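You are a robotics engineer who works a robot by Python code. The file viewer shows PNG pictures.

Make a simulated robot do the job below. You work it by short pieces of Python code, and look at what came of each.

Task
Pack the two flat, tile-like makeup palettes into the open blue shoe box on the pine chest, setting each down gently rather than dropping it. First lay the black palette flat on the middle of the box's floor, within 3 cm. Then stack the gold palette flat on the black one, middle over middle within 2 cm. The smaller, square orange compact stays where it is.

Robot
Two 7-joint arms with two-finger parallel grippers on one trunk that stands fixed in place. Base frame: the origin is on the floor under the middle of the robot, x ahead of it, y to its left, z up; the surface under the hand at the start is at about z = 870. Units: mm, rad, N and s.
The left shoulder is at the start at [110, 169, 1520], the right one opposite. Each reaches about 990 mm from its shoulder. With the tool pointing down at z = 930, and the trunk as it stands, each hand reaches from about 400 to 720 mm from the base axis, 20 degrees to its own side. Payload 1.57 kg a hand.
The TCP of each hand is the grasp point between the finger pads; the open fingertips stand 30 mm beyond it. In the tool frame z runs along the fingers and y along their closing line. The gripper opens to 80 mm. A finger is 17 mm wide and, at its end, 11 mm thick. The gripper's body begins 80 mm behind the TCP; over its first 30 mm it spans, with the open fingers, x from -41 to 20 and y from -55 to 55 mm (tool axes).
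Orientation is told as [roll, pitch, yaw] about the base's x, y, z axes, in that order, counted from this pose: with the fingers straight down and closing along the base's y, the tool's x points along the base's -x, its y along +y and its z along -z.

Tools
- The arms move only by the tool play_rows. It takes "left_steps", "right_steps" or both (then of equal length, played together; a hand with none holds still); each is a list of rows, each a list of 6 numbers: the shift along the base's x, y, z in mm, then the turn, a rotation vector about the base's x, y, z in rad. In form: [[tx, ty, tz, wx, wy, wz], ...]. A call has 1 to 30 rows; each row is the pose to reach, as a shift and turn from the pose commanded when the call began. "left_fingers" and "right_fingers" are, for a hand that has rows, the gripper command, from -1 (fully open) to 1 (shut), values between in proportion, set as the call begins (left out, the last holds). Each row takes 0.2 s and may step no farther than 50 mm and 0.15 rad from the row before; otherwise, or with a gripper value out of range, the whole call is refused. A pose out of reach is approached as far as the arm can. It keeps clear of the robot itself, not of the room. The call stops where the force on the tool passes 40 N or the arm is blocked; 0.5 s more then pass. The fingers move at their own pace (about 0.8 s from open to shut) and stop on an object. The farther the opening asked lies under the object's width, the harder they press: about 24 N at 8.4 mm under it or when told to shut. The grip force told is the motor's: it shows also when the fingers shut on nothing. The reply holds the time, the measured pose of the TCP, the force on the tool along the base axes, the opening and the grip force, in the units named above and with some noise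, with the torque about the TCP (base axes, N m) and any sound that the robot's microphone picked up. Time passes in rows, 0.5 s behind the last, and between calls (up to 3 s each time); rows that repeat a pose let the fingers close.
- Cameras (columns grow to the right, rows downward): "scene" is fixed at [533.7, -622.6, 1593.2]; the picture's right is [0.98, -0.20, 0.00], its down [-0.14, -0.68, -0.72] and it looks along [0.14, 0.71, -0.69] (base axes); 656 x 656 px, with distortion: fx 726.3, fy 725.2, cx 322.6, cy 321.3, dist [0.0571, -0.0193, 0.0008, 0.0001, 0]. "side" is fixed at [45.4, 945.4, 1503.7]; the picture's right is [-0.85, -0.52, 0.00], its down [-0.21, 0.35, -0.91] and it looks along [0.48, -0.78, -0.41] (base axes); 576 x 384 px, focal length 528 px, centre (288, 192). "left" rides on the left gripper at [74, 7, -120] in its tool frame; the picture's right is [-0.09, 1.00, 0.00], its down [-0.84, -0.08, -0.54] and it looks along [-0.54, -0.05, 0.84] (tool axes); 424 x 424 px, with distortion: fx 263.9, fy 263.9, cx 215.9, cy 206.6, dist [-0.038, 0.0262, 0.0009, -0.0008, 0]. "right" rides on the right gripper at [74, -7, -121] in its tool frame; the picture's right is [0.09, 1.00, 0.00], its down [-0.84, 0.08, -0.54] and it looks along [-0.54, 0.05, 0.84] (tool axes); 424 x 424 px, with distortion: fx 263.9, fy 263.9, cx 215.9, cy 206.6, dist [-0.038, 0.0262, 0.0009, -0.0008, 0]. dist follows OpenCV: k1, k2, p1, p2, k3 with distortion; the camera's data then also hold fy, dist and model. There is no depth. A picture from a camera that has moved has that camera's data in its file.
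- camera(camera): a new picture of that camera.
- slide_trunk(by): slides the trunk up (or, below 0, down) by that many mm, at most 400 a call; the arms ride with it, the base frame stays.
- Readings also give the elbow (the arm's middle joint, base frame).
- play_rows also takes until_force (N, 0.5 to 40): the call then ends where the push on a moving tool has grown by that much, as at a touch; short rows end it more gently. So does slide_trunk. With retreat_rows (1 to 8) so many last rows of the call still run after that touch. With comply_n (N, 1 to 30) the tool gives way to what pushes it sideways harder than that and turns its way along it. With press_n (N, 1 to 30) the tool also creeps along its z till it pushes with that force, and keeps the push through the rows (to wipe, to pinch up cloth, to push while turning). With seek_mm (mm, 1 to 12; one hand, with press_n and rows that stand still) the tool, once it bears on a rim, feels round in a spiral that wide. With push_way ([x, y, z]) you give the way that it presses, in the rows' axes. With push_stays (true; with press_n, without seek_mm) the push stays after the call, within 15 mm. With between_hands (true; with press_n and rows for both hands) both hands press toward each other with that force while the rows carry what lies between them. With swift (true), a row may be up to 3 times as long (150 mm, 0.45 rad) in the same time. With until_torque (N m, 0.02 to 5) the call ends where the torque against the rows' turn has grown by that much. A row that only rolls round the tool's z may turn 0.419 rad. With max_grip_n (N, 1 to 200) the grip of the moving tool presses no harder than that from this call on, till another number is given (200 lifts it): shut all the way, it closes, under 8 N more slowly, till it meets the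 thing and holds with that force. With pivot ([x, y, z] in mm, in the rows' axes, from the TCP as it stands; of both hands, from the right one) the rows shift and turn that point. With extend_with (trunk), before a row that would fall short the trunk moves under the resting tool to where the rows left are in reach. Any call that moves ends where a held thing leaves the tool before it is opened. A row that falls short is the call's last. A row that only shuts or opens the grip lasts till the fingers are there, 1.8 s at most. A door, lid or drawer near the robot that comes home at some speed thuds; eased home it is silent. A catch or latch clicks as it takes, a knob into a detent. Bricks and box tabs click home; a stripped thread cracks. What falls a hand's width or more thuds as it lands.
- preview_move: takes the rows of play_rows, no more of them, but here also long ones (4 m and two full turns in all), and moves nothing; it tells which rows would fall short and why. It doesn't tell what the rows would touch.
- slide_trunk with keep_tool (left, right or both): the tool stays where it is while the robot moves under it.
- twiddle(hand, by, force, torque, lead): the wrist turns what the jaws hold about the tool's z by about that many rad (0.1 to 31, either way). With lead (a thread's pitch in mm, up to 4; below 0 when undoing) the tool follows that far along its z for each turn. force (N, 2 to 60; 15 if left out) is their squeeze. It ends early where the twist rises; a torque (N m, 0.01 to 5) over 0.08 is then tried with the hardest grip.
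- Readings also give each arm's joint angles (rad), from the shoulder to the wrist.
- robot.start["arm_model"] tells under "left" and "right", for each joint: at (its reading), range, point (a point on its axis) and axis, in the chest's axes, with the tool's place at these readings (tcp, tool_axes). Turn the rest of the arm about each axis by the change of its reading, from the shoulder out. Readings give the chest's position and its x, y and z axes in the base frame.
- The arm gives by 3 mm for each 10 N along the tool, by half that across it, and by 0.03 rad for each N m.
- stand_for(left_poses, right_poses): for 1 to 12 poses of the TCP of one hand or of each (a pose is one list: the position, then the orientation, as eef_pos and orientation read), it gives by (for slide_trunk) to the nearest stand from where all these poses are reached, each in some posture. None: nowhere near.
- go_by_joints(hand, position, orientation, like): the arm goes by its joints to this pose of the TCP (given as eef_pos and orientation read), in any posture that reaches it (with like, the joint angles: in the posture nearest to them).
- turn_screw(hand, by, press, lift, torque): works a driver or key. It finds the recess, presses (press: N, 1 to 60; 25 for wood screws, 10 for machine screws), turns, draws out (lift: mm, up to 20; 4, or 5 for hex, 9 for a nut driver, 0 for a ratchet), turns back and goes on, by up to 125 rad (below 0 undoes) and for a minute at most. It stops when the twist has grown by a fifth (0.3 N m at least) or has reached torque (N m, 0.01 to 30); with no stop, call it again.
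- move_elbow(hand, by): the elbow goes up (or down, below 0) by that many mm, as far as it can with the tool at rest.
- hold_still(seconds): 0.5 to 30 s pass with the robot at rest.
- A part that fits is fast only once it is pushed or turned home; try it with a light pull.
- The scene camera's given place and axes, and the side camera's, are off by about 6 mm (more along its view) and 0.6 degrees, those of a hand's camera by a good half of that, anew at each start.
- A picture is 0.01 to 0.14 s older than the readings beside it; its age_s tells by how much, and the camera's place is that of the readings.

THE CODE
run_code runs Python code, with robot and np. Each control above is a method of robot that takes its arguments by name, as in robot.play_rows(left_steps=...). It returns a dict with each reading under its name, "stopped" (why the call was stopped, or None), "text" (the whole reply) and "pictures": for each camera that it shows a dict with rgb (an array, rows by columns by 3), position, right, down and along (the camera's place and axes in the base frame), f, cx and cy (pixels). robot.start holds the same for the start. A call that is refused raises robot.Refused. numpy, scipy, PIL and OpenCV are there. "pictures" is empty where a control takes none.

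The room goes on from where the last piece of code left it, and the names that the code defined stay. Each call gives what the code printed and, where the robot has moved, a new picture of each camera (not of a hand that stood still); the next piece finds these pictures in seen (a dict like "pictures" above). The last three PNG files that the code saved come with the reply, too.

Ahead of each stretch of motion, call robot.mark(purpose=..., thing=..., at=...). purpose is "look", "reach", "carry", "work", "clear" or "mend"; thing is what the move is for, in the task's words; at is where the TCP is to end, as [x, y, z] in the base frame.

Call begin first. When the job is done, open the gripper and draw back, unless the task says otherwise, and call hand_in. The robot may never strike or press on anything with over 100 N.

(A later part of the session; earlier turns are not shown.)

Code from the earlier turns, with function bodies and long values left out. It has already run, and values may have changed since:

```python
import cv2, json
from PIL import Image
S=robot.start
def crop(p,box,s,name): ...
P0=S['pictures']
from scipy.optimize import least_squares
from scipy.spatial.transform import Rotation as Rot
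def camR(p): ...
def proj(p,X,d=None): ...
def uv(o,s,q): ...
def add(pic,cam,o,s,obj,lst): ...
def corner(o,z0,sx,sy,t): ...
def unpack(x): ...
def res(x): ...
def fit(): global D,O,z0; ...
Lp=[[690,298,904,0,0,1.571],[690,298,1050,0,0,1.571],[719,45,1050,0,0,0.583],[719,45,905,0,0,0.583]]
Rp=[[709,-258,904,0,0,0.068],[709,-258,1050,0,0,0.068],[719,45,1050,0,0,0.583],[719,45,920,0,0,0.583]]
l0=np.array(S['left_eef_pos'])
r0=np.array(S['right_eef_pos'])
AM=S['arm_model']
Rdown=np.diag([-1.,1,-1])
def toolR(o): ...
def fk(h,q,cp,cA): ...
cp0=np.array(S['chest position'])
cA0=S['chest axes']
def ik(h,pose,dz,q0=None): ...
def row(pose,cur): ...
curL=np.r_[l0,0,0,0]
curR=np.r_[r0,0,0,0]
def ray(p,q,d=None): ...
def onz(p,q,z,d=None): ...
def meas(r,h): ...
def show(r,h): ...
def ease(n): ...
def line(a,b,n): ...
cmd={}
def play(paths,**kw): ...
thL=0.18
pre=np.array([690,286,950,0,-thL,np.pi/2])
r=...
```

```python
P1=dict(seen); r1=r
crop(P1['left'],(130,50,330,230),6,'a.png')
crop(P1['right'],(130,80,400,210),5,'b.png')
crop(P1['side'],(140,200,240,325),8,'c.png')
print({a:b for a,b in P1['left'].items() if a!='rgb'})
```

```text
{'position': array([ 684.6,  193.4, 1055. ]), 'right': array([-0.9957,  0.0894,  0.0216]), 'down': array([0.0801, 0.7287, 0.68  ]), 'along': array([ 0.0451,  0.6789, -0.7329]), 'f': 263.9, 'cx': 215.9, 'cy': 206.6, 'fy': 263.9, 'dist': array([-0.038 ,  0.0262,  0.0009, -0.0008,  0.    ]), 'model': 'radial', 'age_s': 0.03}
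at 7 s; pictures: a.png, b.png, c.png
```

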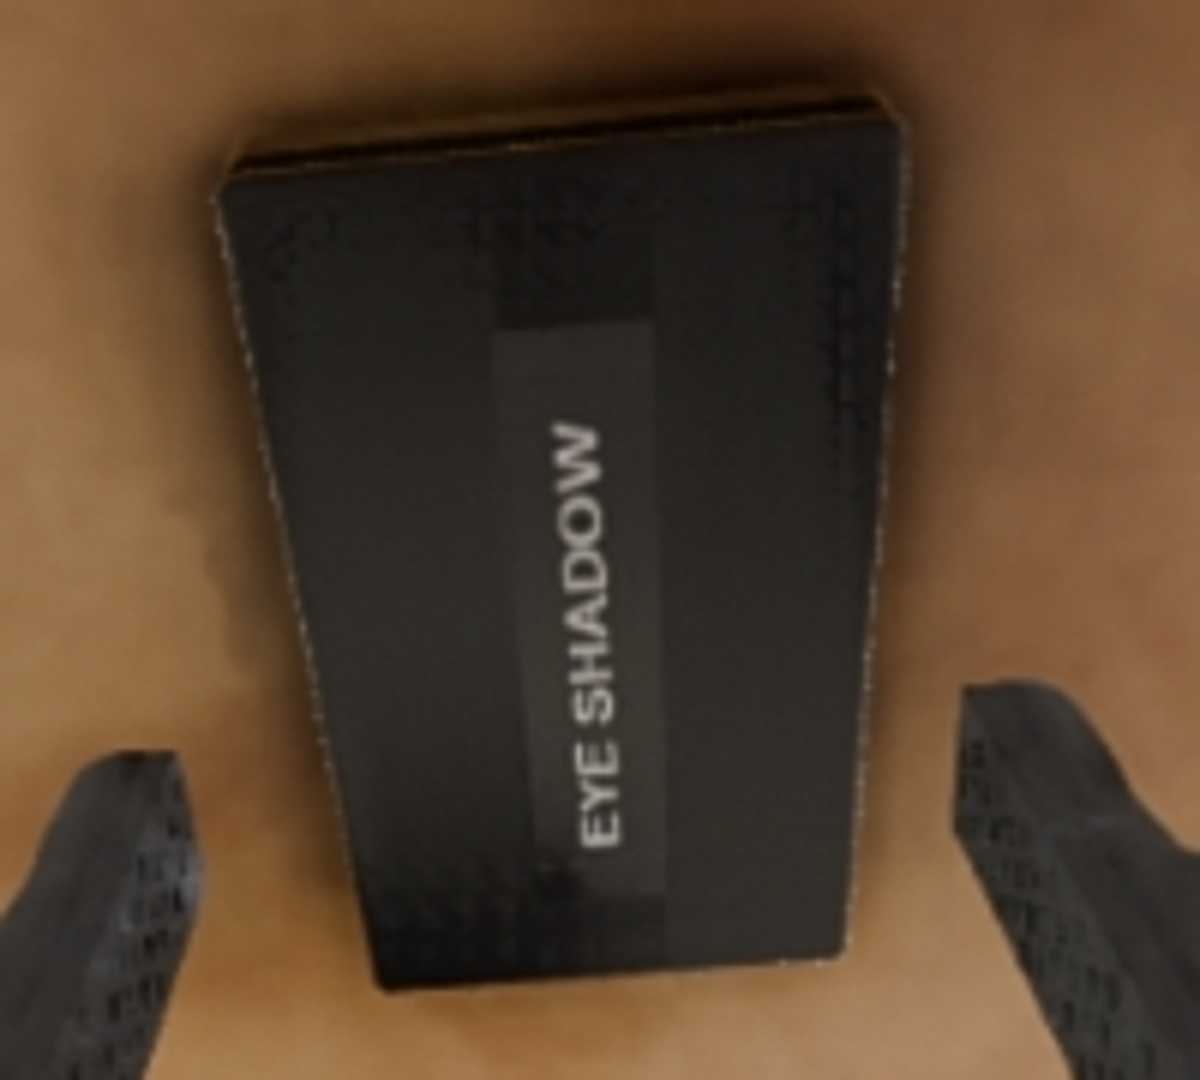

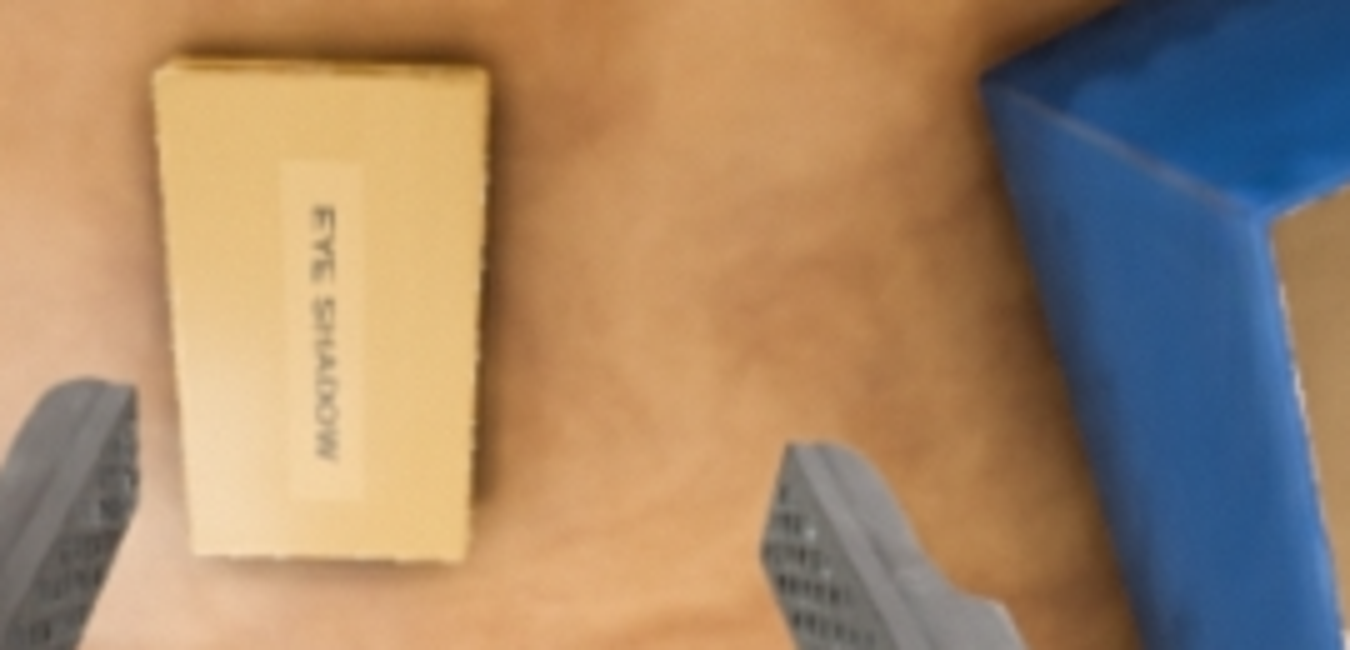

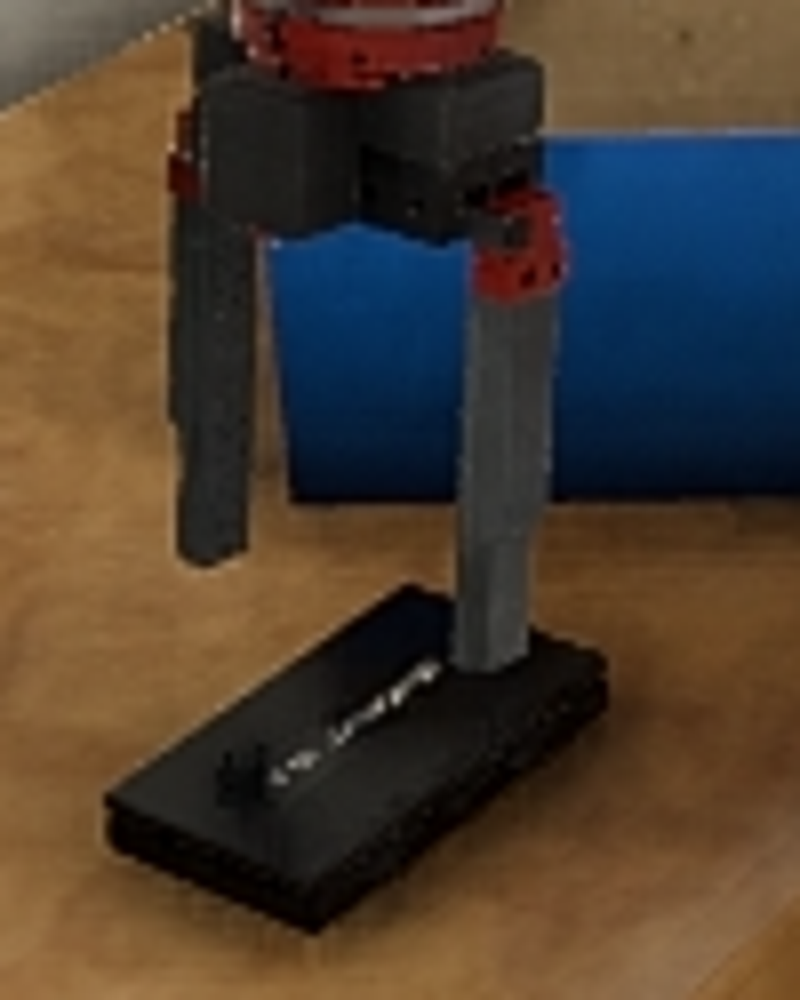

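```python
add(P1['left'],'left',(130,50),6,'black',[(1,-1,1,(214,183)),(-1,-1,1,(908,121)),(-1,1,1,(848,960)),(1,1,1,(377,994))])
add(P1['right'],'right',(130,80),5,'gold',[(-1,-1,1,(153,71)),(-1,1,1,(490,78)),(1,1,1,(466,562)),(1,-1,1,(193,554))])
add(P1['right'],'right',(130,80),5,'box',[(-1,-1,0,(980,77)),(-1,-1,1,(1260,222))])
s=fit()
def tip(r,h,a): 
    m=meas(r,h); return m[:3]+toolR(m[3:])@np.array(a)
for a in([8.5,-40,30],[8.5,40,30],[-8.5,-40,30],[-8.5,40,30]):
    print(a,((proj(P1['left'],tip(r1,'left',a),D['left'])[0]+.5-[130,50])*6).round(),((proj(P1['right'],tip(r1,'right',a),D['right'])[0]+.5-[130,80])*5).round(),((proj(P1['side'],tip(r1,'left',a),D['side'])[0]+.5-[140,200])*8).round())
```

```text
z0 872.2201629405695 2.2575291711825254 rms 0.6543224141947434 max 2.3495776475006855
box [715.569  41.947   0.585 308.525 187.687 114.212] [0.997 1.093 0.003 0.984 0.75  0.728]
black [686.114 294.885  -0.001  68.345 113.236  16.063] [0.841 0.873 0.004 0.551 0.792 0.823]
gold [ 706.054 -260.808    0.068  114.138   69.123   15.958] [1.38  1.578 0.004 0.605 0.51  0.915]
scene [-1.7763 -3.3742  4.1382  0.0017 -0.0028 -0.0057]
side [ 1.6692  1.5572 -4.2476 -0.0018  0.0001  0.0009]
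left [-4.1654 -2.4021 -1.2373 -0.0024  0.0016  0.0066]
right [-0.272  -0.6074 -4.1681 -0.0005  0.0051  0.0025]
[8.5, -40, 30] [168. 736.] [128. 390.] [251. 553.]
[8.5, 40, 30] [939. 674.] [770. 446.] [492. 643.]
[-8.5, -40, 30] [199. 876.] [132. 512.] [204. 574.]
[-8.5, 40, 30] [931. 820.] [741. 564.] [447. 665.]
at 7 s; pictures: none, as the robot has not moved
```

```python
fixed=[]
for a,ql,qr in[([8.5,-40,30],(177,752),(135,386)),([8.5,40,30],(962,686),(790,444)),([-8.5,-40,30],(205,882),(138,503)),([-8.5,40,30],(953,830),(760,557))]:
    fixed.append((P1['left'],'left',tip(r1,'left',a),uv((130,50),6,ql)))
    fixed.append((P1['right'],'right',tip(r1,'right',a),uv((130,80),5,qr)))
res0=res
def res(x):
    z0,O,D=unpack(x)
    return np.r_[res0(x),np.concatenate([(proj(p,X,D[c])[0]-q)/1.0 for p,c,X,q in fixed])]
s=fit()
c=np.array([onz(P1['left'],uv((130,50),6,q),z0+O['black'][5],D['left']) for q in[(214,183),(908,121),(848,960),(377,994)]]); print(c,c.mean(0))
```

```text
z0 869.7980964451389 1.2116102399258424 rms 0.6927723531318903 max 2.7712513547481605
box [717.233  41.348   0.586 308.933 188.19  114.409] [0.548 0.678 0.002 0.767 0.64  0.695]
black [687.377 294.893   0.     68.252 113.188  16.448] [0.357 0.683 0.004 0.509 0.716 0.772]
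gold [ 707.941 -262.061    0.069  114.351   69.257   16.01 ] [0.724 0.535 0.004 0.557 0.493 0.896]
scene [ 0.623  -1.4779  3.4049  0.0015 -0.0021 -0.0053]
side [ 1.3828  2.3647 -4.043  -0.0014  0.0006  0.0014]
left [-6.0968 -4.3499  0.5624  0.001  -0.0016  0.0066]
right [-1.9963 -0.2291 -1.8383 -0.0005  0.0041  0.0025]
[[721.52382866 238.24617082 886.24603709]
 [653.30466418 238.48454704 886.24603709]
 [652.88033798 351.71162073 886.24603709]
 [721.68171742 351.657861   886.24603709]] [687.34763706 295.0250499  886.24603709]
at 7 s; pictures: none, as the robot has not moved
```

```python
cmd['left']=meas(r1,'left')
gL=np.array([687.4,291,904,0,-thL,np.pi/2])
robot.mark(purpose='reach',thing='black palette',at=list(gL[:3]))
r=play({'left':line(cmd['left'],gL,8)},until_force=6)
if r['stopped'] is None:
    r=play({'left':[gL]},left_fingers=1)
rgL=r
```

```text
stopped None t 10.0 left [684.8   289.5   905.6    -0.002  -0.185   1.562] F [-0.6, -0.3, 0.4] T [-0.01, -0.02, 0.04] w 80.0 g 0.1 q [0.803, 0.545, -0.464, -0.003, -0.133, -0.538, 1.682] chest [4.6, -0.4, 1255.1]
stopped None t 11.4 left [685.1   289.9   905.7     0.003  -0.181   1.565] F [0.6, 0.3, -1.0] T [-0.04, -0.01, 0.0] w 69.4 g 23.9 q [0.796, 0.545, -0.457, -0.003, -0.133, -0.538, 1.679] chest [4.8, -0.3, 1255.1]
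at 11 s; pictures: scene, left, side
```

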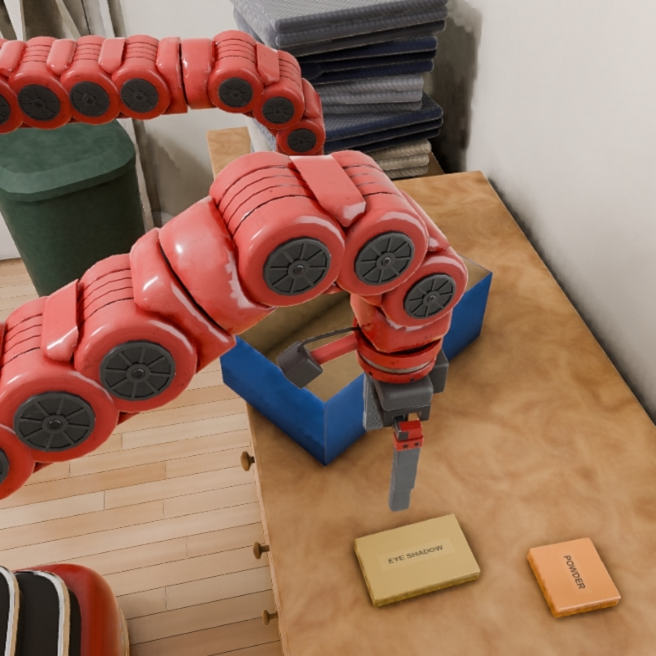

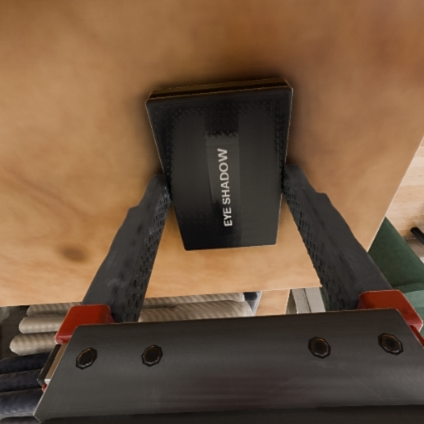

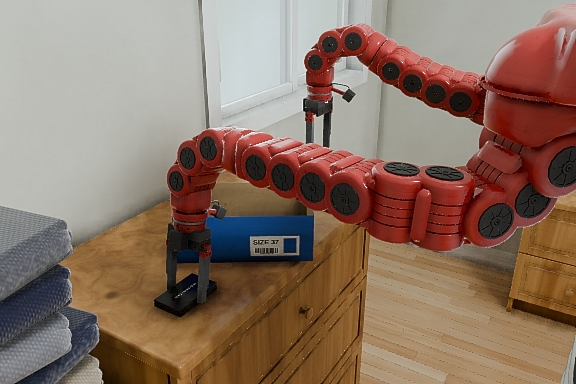

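```python
P2=dict(seen)
B=O['box'].copy(); ax=np.array([np.cos(B[2]),np.sin(B[2])])
def ss(t,a,b): 
    u=np.clip((t-a)/(b-a),0,1); return u*u*(3-2*u)
def arc(a,b,top,n,up=0.4,lat=(0.17,0.8),dn=0.66):
    out=[]
    for t in np.arange(1,n+1)/n:
        p=a+(b-a)*ss(t,*lat); p[2]=a[2]+(top-a[2])*ss(t,0,up)+(b[2]-top)*ss(t,dn,1); out.append(p)
    return out
wall=[]
for (a,b) in[((-1,-1),(1,-1)),((1,-1),(1,1)),((1,1),(-1,1)),((-1,1),(-1,-1))]:
    for t in np.linspace(0,1,24):
        wall+=list(np.linspace(corner(B,z0,*a,t),corner(B,z0,*b,t),70))
from scipy.spatial import cKDTree
WT=cKDTree(wall)
def clear(path,held=True):
    o=[]
    for p in path:
        R=toolR(p[3:]); Rz=Rot.from_euler('z',p[5]).as_matrix()
        pal=np.array([[x,y,-36] for x in np.linspace(-53,63,9) for y in np.linspace(-35,35,5)])@Rz.T+p[:3]
        fin=np.array([[x,y,z] for x in(-9,9) for y in(-52,-35,35,52) for z in(30,0,-40)]+[[x,y,-80] for x in(-41,20) for y in(-55,0,55)])@R.T+p[:3]
        cam=R@[78,0,-122]+p[:3]
        o.append([WT.query(pal)[0].min() if held else 999,WT.query(fin)[0].min(),WT.query(cam)[0]-25])
    return np.array(o).min(0).round()
cmd['left']=np.array([685.6,290.3,905.4,0,-0.182,1.567])
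tgt=np.r_[B[:2]-5*ax,924,0,-0.182,B[2]]
path=arc(cmd['left'],tgt,1052,26)
cl=clear(path); print(cl)
pv=robot.preview_move(left_steps=[row(p,cmd['left']) for p in path])['text']; print(pv)
if 'every row' in pv and cl.min()>20:
    robot.mark(purpose='carry',thing='black palette',at=[float(tgt[0]),float(tgt[1]),908])
    r=play({'left':path})
```

```text
[32. 37. 33.]
every row is in reach
stopped stopped in row 10 (left hand): the held thing left the tool; the commanded pose is now the measured one t 13.9 left [ 691.4    238.2   1044.8     -0.002   -0.185    1.373] F [-0.7, 0.5, -0.4] T [0.0, -0.01, -0.04] w 0.0 g 16.8 q [0.728, 0.592, -0.457, 0.082, -0.024, -0.674, 1.541] chest [4.7, -0.6, 1255.1]
at 14 s; pictures: scene, left, side
```

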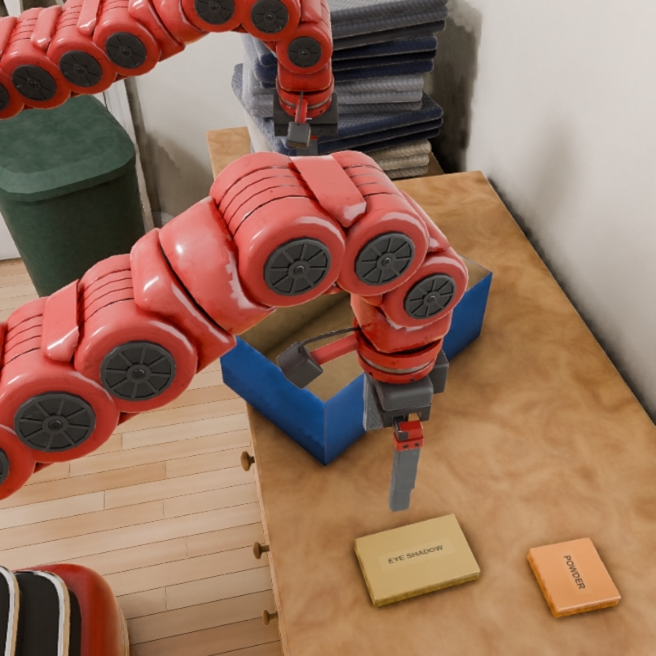

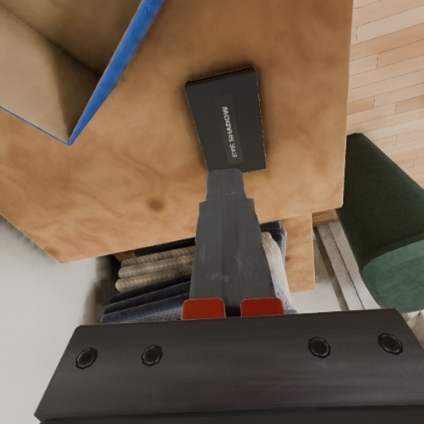

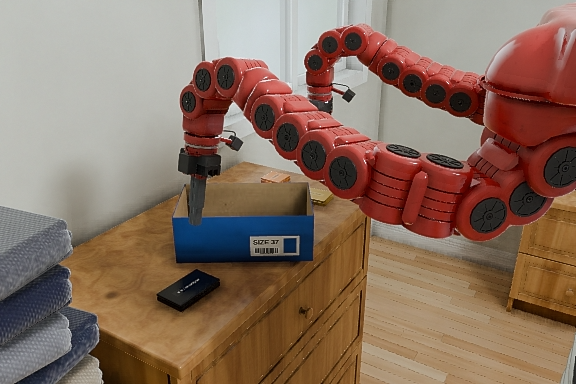

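```python
print(r['text']); P3=dict(seen); r3=r
def crop2(p,box,s,g=0.6):
    a=(255*(np.asarray(p['rgb'])/255.)**g).astype(np.uint8)
    im=Image.fromarray(a).crop(box); return im.resize((im.width*s,im.height*s),Image.BICUBIC)
crop2(P2['left'],(110,60,340,270),6).save('a.png')
c=Image.new('RGB',(1600,800)); c.paste(crop2(P2['side'],(145,245,225,325),10),(0,0)); c.paste(crop2(P3['side'],(145,245,225,325),10),(800,0)); c.save('b.png')
crop2(P3['left'],(160,50,300,220),7).save('c.png')
```

```text
clock: 13.9
left_eef_pos: [691.4, 238.2, 1044.8]
left_orientation: [-0.002, -0.185, 1.373]
left_ft_force: [-0.7, 0.5, -0.4]
left_torque: [0.0, -0.01, -0.04]
left_width: 0.0
left_grip_force: 16.8
left_joint angles: [0.728, 0.592, -0.457, 0.082, -0.024, -0.674, 1.541]
left_elbow: [490.7, 228.5, 1266.2]
right_eef_pos: [672.2, -237.5, 1056.1]
right_orientation: [0.003, 0.003, 0.0]
right_ft_force: [-0.4, 0.8, 0.2]
right_torque: [0.02, -0.04, 0.01]
right_width: 79.9
right_grip_force: 0.1
right_joint angles: [0.813, 0.593, -0.445, 0.096, 0.188, -0.693, 0.161]
right_elbow: [481.3, -266.4, 1268.3]
left joints allow a turn about the tool's z of: [4.538, -1.396]
trunk travel left (down, up): [-655.0, 235.0]
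chest position: [4.7, -0.6, 1255.1]
chest axes: [[1.0, 0.0, -0.0036], [0.0, 1.0, 0.0002], [0.0036, -0.0002, 1.0]]
heard: thud
stopped in row 10 (left hand): the held thing left the tool; the commanded pose is now the measured one
at 14 s; pictures: a.png, b.png, c.png
```

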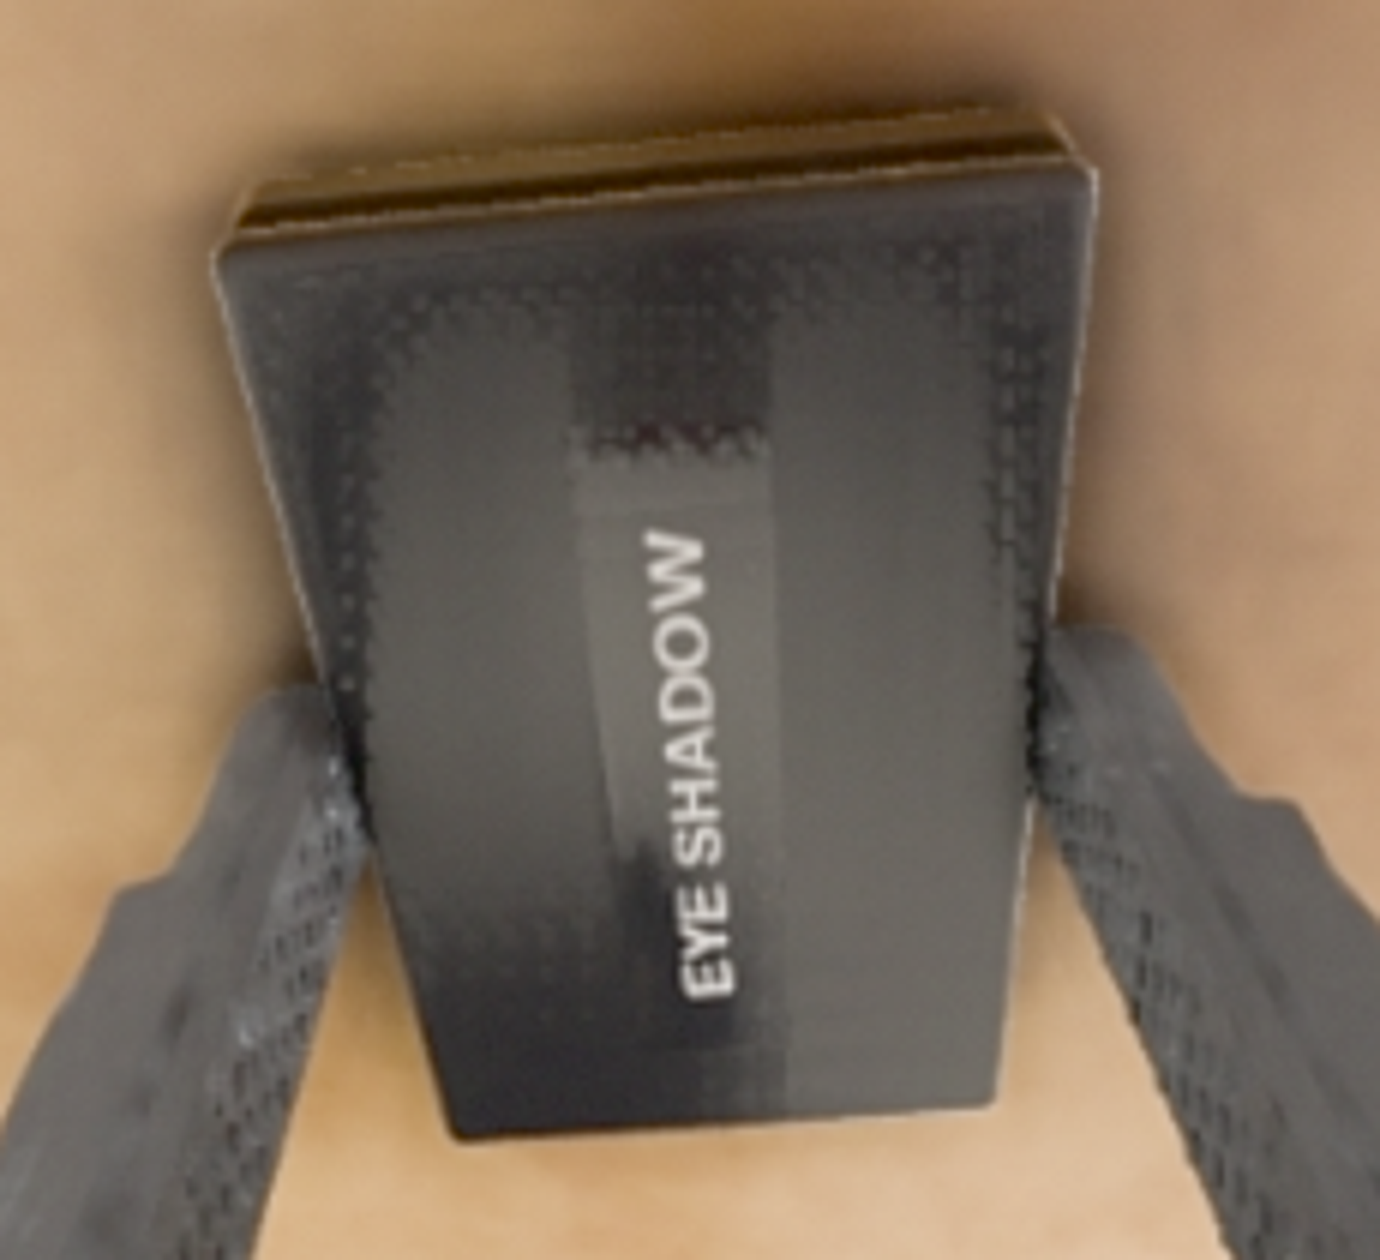

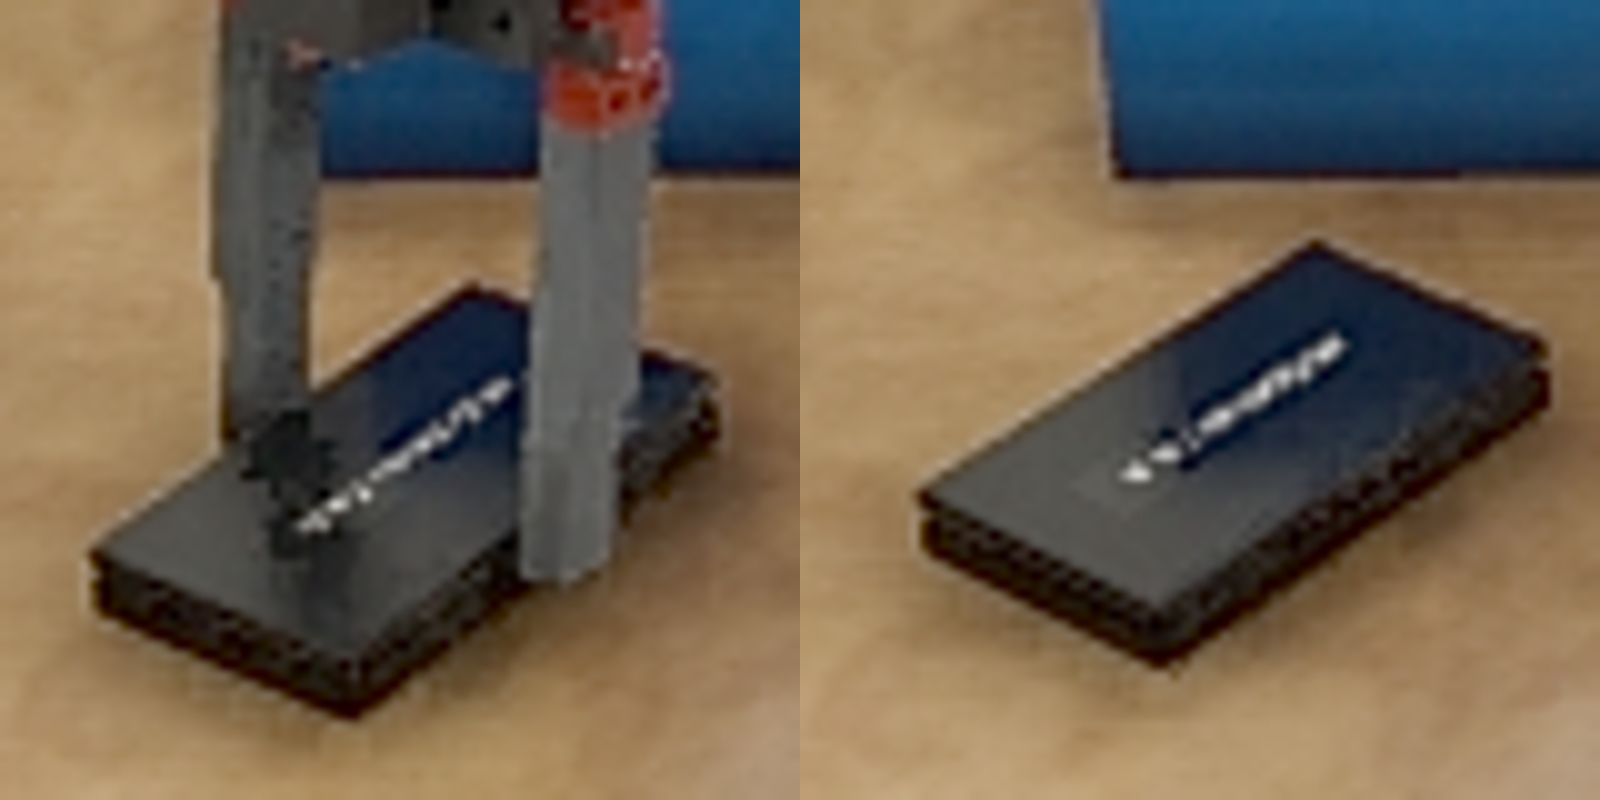

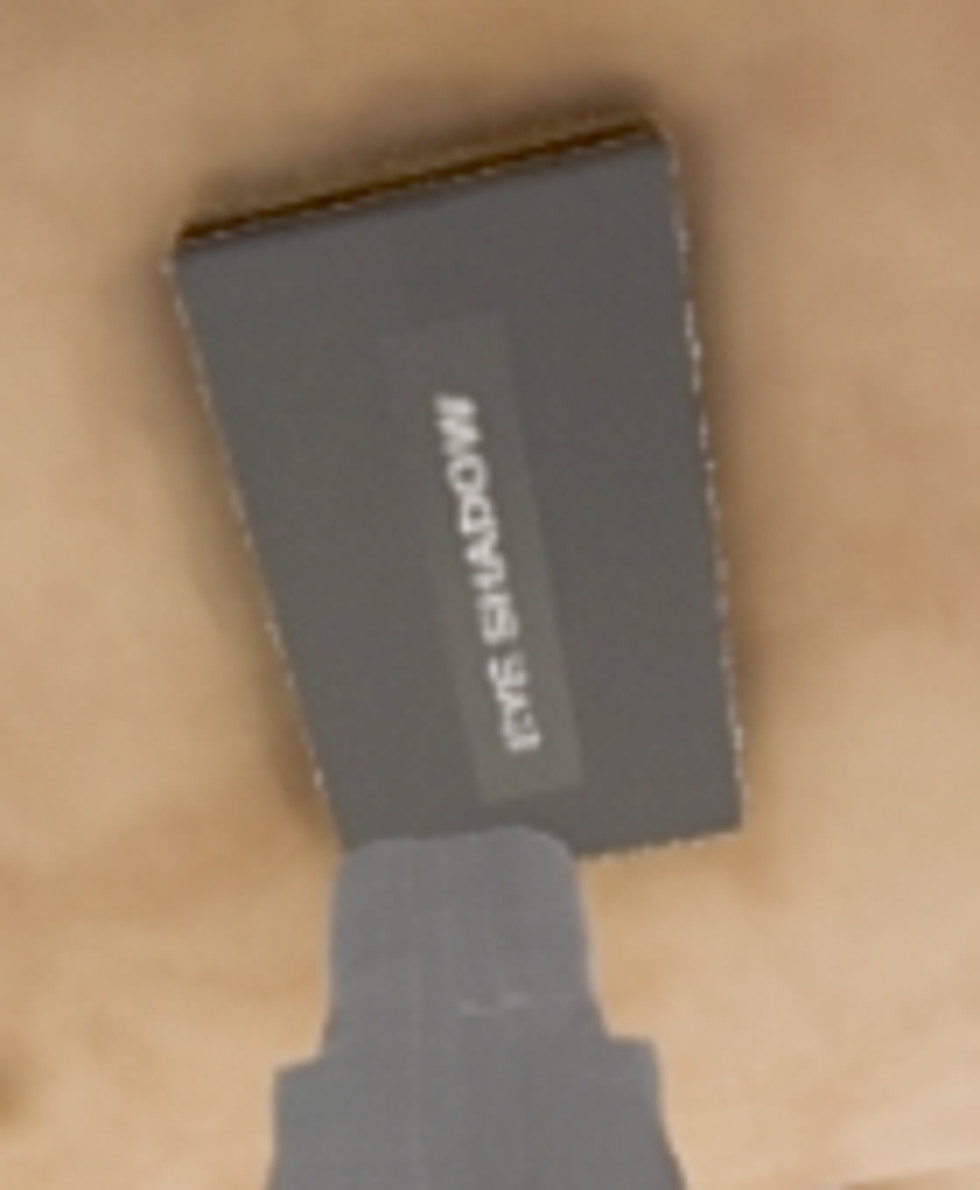

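```python
zt=z0+O['black'][5]
c2=np.array([onz(P2['left'],uv((110,60),6,q),zt,D['left']) for q in[(210,248),(1100,162),(997,1105),(453,1145)]]); print(c2,c2.mean(0))
c3=np.array([onz(P3['left'],uv((160,50),7,q),zt,D['left']) for q in[(165,258),(675,135),(745,829)]]); print(c3,(c3[0]+c3[2])/2, np.arctan2(*(c3[2]-c3[1])[[1,0]]), np.arctan2(*(c3[0]-c3[1])[[1,0]]))
c4=np.array([onz(P3['side'],uv((65,245),10,q),zt,D['side']) for q in[(1317,238),(1552,342),(1160,607),(915,492)]]); print(c4,c4.mean(0))
cmd['left']=meas(r3,'left'); cmd['right']=meas(r3,'right')
for th in(0.0,0.04,0.08,0.12):
    L=[[680,280,950,0,-th,1.571],[680,280,900,0,-th,1.571],[680,280,1040,0,-th,1.571],[712,38,1040,0,-th,0.586],[712,38,900,0,-th,0.586]]
    R=[[706,-262,950,0,-th,0.068],[706,-262,900,0,-th,0.068],[706,-262,1040,0,-th,0.068],[711,37,1040,0,-th,0.586],[711,37,916,0,-th,0.586]]
    print(th,robot.preview_move(left_steps=[row(p,cmd['left']) for p in L])['text'][:150])
    print(th,robot.preview_move(right_steps=[row(p,cmd['right']) for p in R])['text'][:150])
```

```text
[[718.1854872  238.56902737 886.24603709]
 [650.75465094 238.60026457 886.24603709]
 [651.3299988  350.62449898 886.24603709]
 [718.72502596 350.98156176 886.24603709]] [684.74879072 294.69383817 886.24603709]
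[[722.33054664 222.69553847 886.24603709]
 [653.12541658 226.64687096 886.24603709]
 [661.36990346 338.50096598 886.24603709]] [691.85022505 280.59825222 886.24603709] 1.4972218622119748 -0.05703402556046087
[[720.98027299 220.54265352 886.24603709]
 [652.46971877 225.78291424 886.24603709]
 [659.73511275 338.28950004 886.24603709]
 [727.4934313  335.19817889 886.24603709]] [690.16963395 279.95331167 886.24603709]
0.0 every row is in reach
0.0 right hand would fall short: row 4, 5 (row 4: the arm can't take that pose from this posture; short by 61.0 mm and 0.105 rad; no clear posture reaches
0.04 every row is in reach
0.04 right hand would fall short: row 4, 5 (row 4: the arm can't take that pose from this posture; short by 26.0 mm and 0.035 rad; no clear posture reaches
0.08 every row is in reach
0.08 every row is in reach
0.12 every row is in reach
0.12 every row is in reach
at 14 s; pictures: scene, side
```

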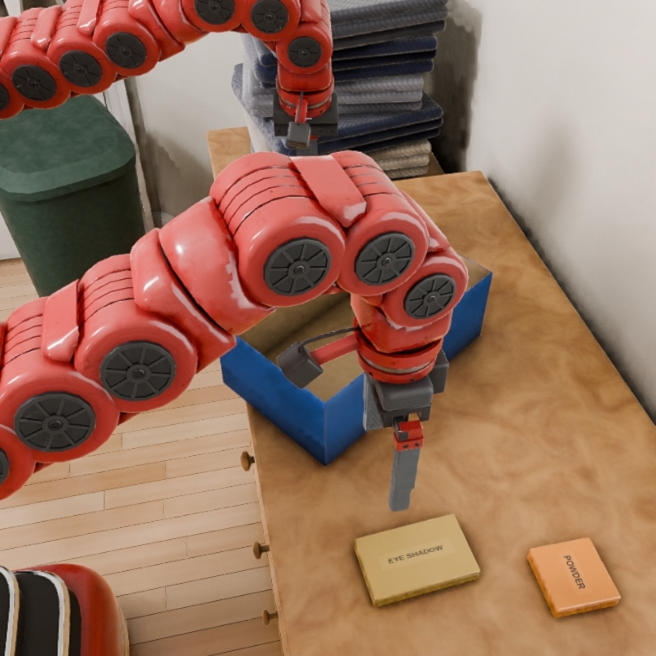

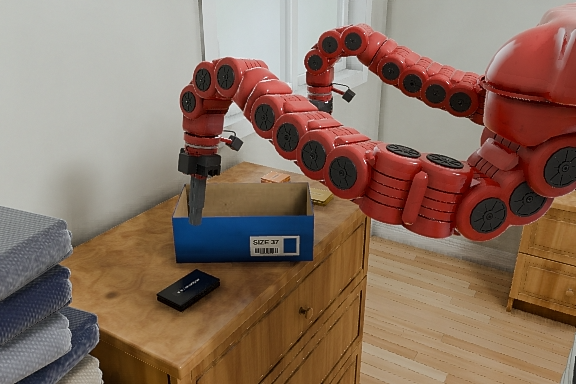

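```python
thL=0.03
pre=np.array([691,279.5,926,0,-thL,1.505])
robot.mark(purpose='mend',thing='black palette',at=[691,279.5,899])
path=line(cmd['left'],pre,12); print(clear(path,False))
r=play({'left':path},left_fingers=-1); r4=r
P4={'left':robot.camera(camera='left')['pictures']['left']}
crop2(P4['left'],(110,10,340,220),6).save('a.png')
```

```text
[999.  52.  57.]
stopped None t 16.9 left [691.1   279.9   925.7     0.001  -0.03    1.505] F [-0.3, 0.2, 0.7] T [0.0, 0.04, -0.02] w 79.9 g 0.1 q [0.766, 0.538, -0.398, 0.021, 0.002, -0.562, 1.538] chest [3.1, 0.3, 1259.4]
at 17 s; pictures: scene, left, side, a.png
```

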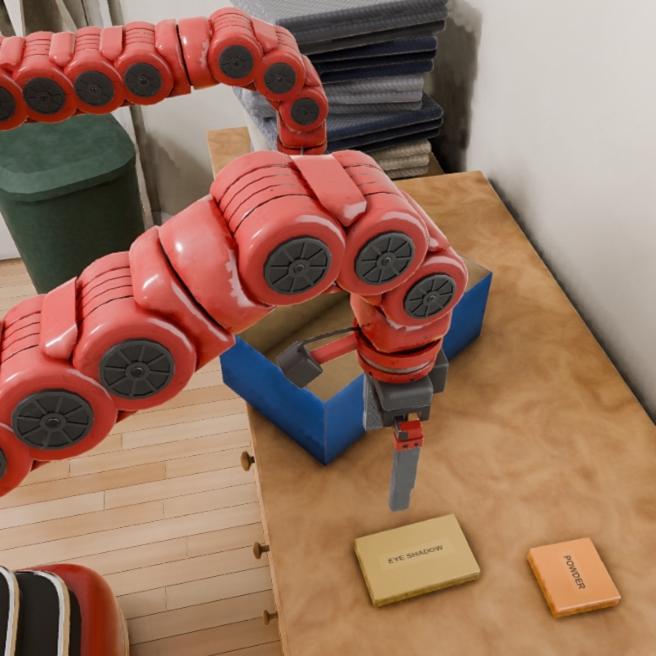

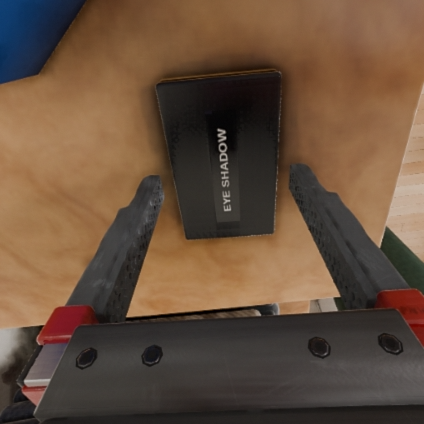

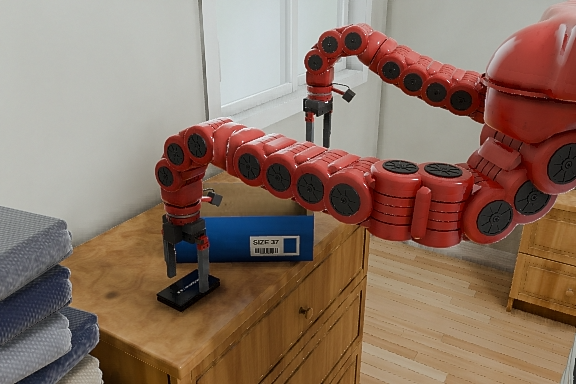

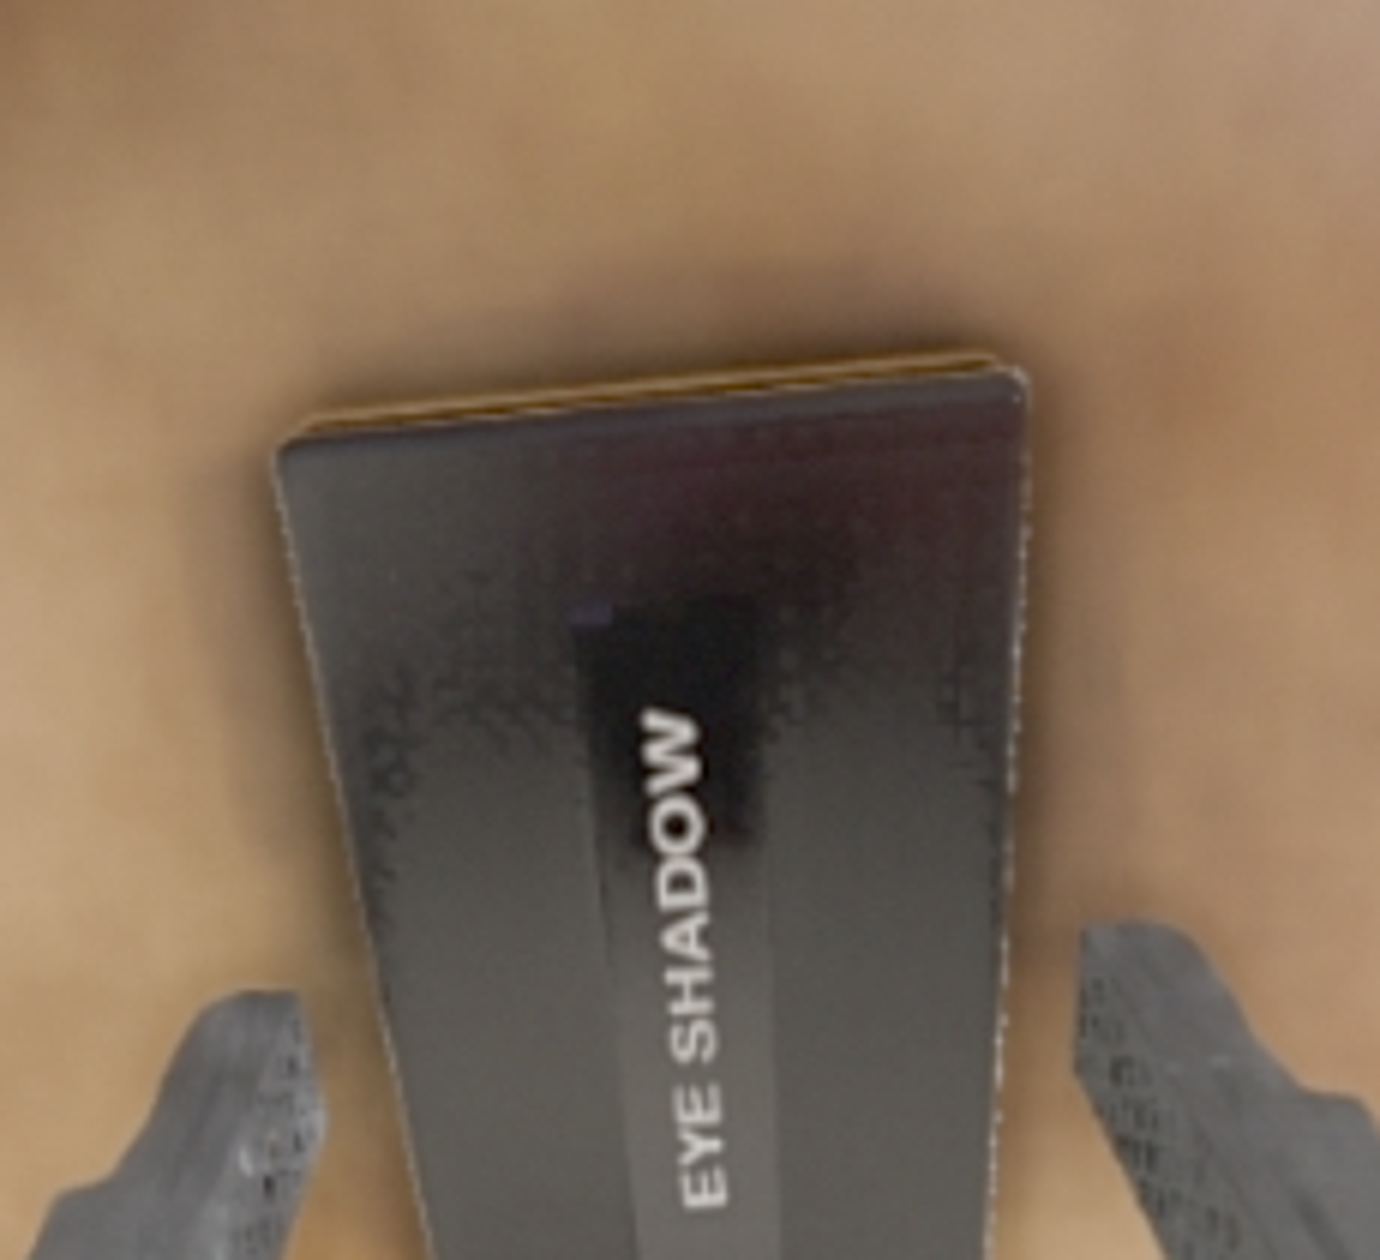

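```python
c=np.array([onz(P4['left'],q,885,D['left']) for q in[uv((110,10),6,(272,441)),uv((110,10),6,(1030,367)),(274,233),(185.5,239)]]); print(c,c.mean(0))
robot.mark(purpose='mend',thing='black palette',at=[691,279.5,899])
zs=[922,917,912,908,905,903,901.5,900,899,898,897,896,895,894]
r=play({'left':[np.r_[pre[:2],z,pre[3:]] for z in zs]},until_force=3)
```

```text
[[721.1223637  219.26291886 885.        ]
 [653.33526989 223.30196565 885.        ]
 [660.19274489 335.53181293 885.        ]
 [728.45767883 331.23114275 885.        ]] [690.77701433 277.33196005 885.        ]
stopped stopped in row 11 (left hand): the force on the tool changed by as much as was asked; the commanded pose now lies on the row's line, as far along as the tool got t 19.6 left [689.8   281.4   900.      0.003  -0.026   1.505] F [-0.6, -0.4, 1.5] T [0.0, -0.02, -0.03] w 80.0 g 0.0 q [0.747, 0.529, -0.384, 0.007, -0.014, -0.536, 1.529] chest [2.7, 0.2, 1259.3]
at 20 s; pictures: scene, left, side
```

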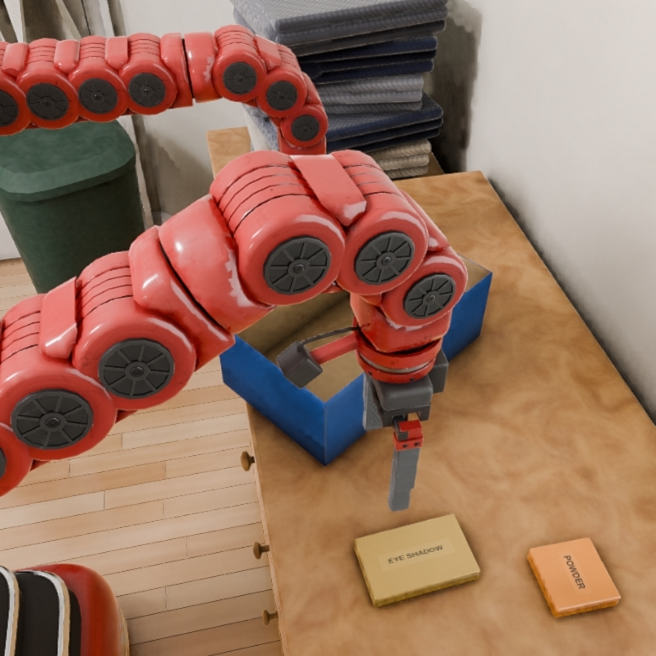

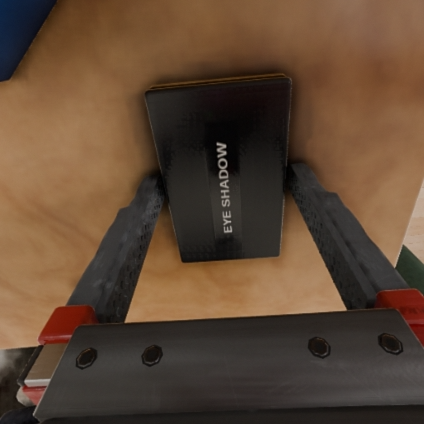

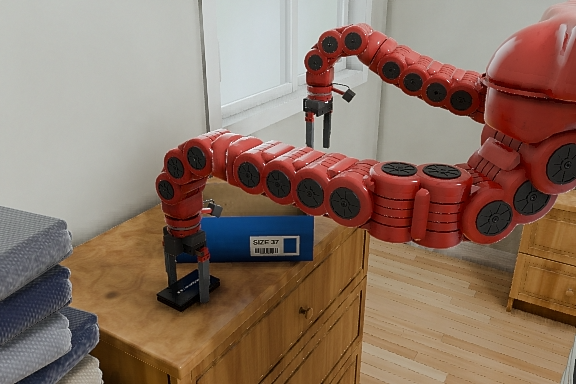

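```python
P5=dict(seen); r5=r
im=crop2(P5['left'],(110,60,340,280),6,0.5)
from PIL import ImageDraw
d=ImageDraw.Draw(im)
for a in([8.5,-40,30],[8.5,40,30],[-8.5,-40,30],[-8.5,40,30],[0,-34,15],[0,34,15],[0,0,15]):
    q=(proj(P5['left'],tip(r5,'left',a),D['left'])[0]+.5-[110,60])*6; d.ellipse([q[0]-4,q[1]-4,q[0]+4,q[1]+4],fill='red')
im.save('a.png')
crop2(P5['side'],(145,245,225,325),10).save('b.png')
c=np.array([onz(P5['left'],q,885,D['left']) for q in[(144,91),(292,77),(280,256),(181,262)]]); print(c,c.mean(0))
```

```text
[[721.26102903 219.95236277 885.        ]
 [653.51791576 224.13676295 885.        ]
 [660.61578816 336.36949151 885.        ]
 [729.21227508 331.79558252 885.        ]] [691.15175201 278.06354994 885.        ]
at 20 s; pictures: a.png, b.png
```

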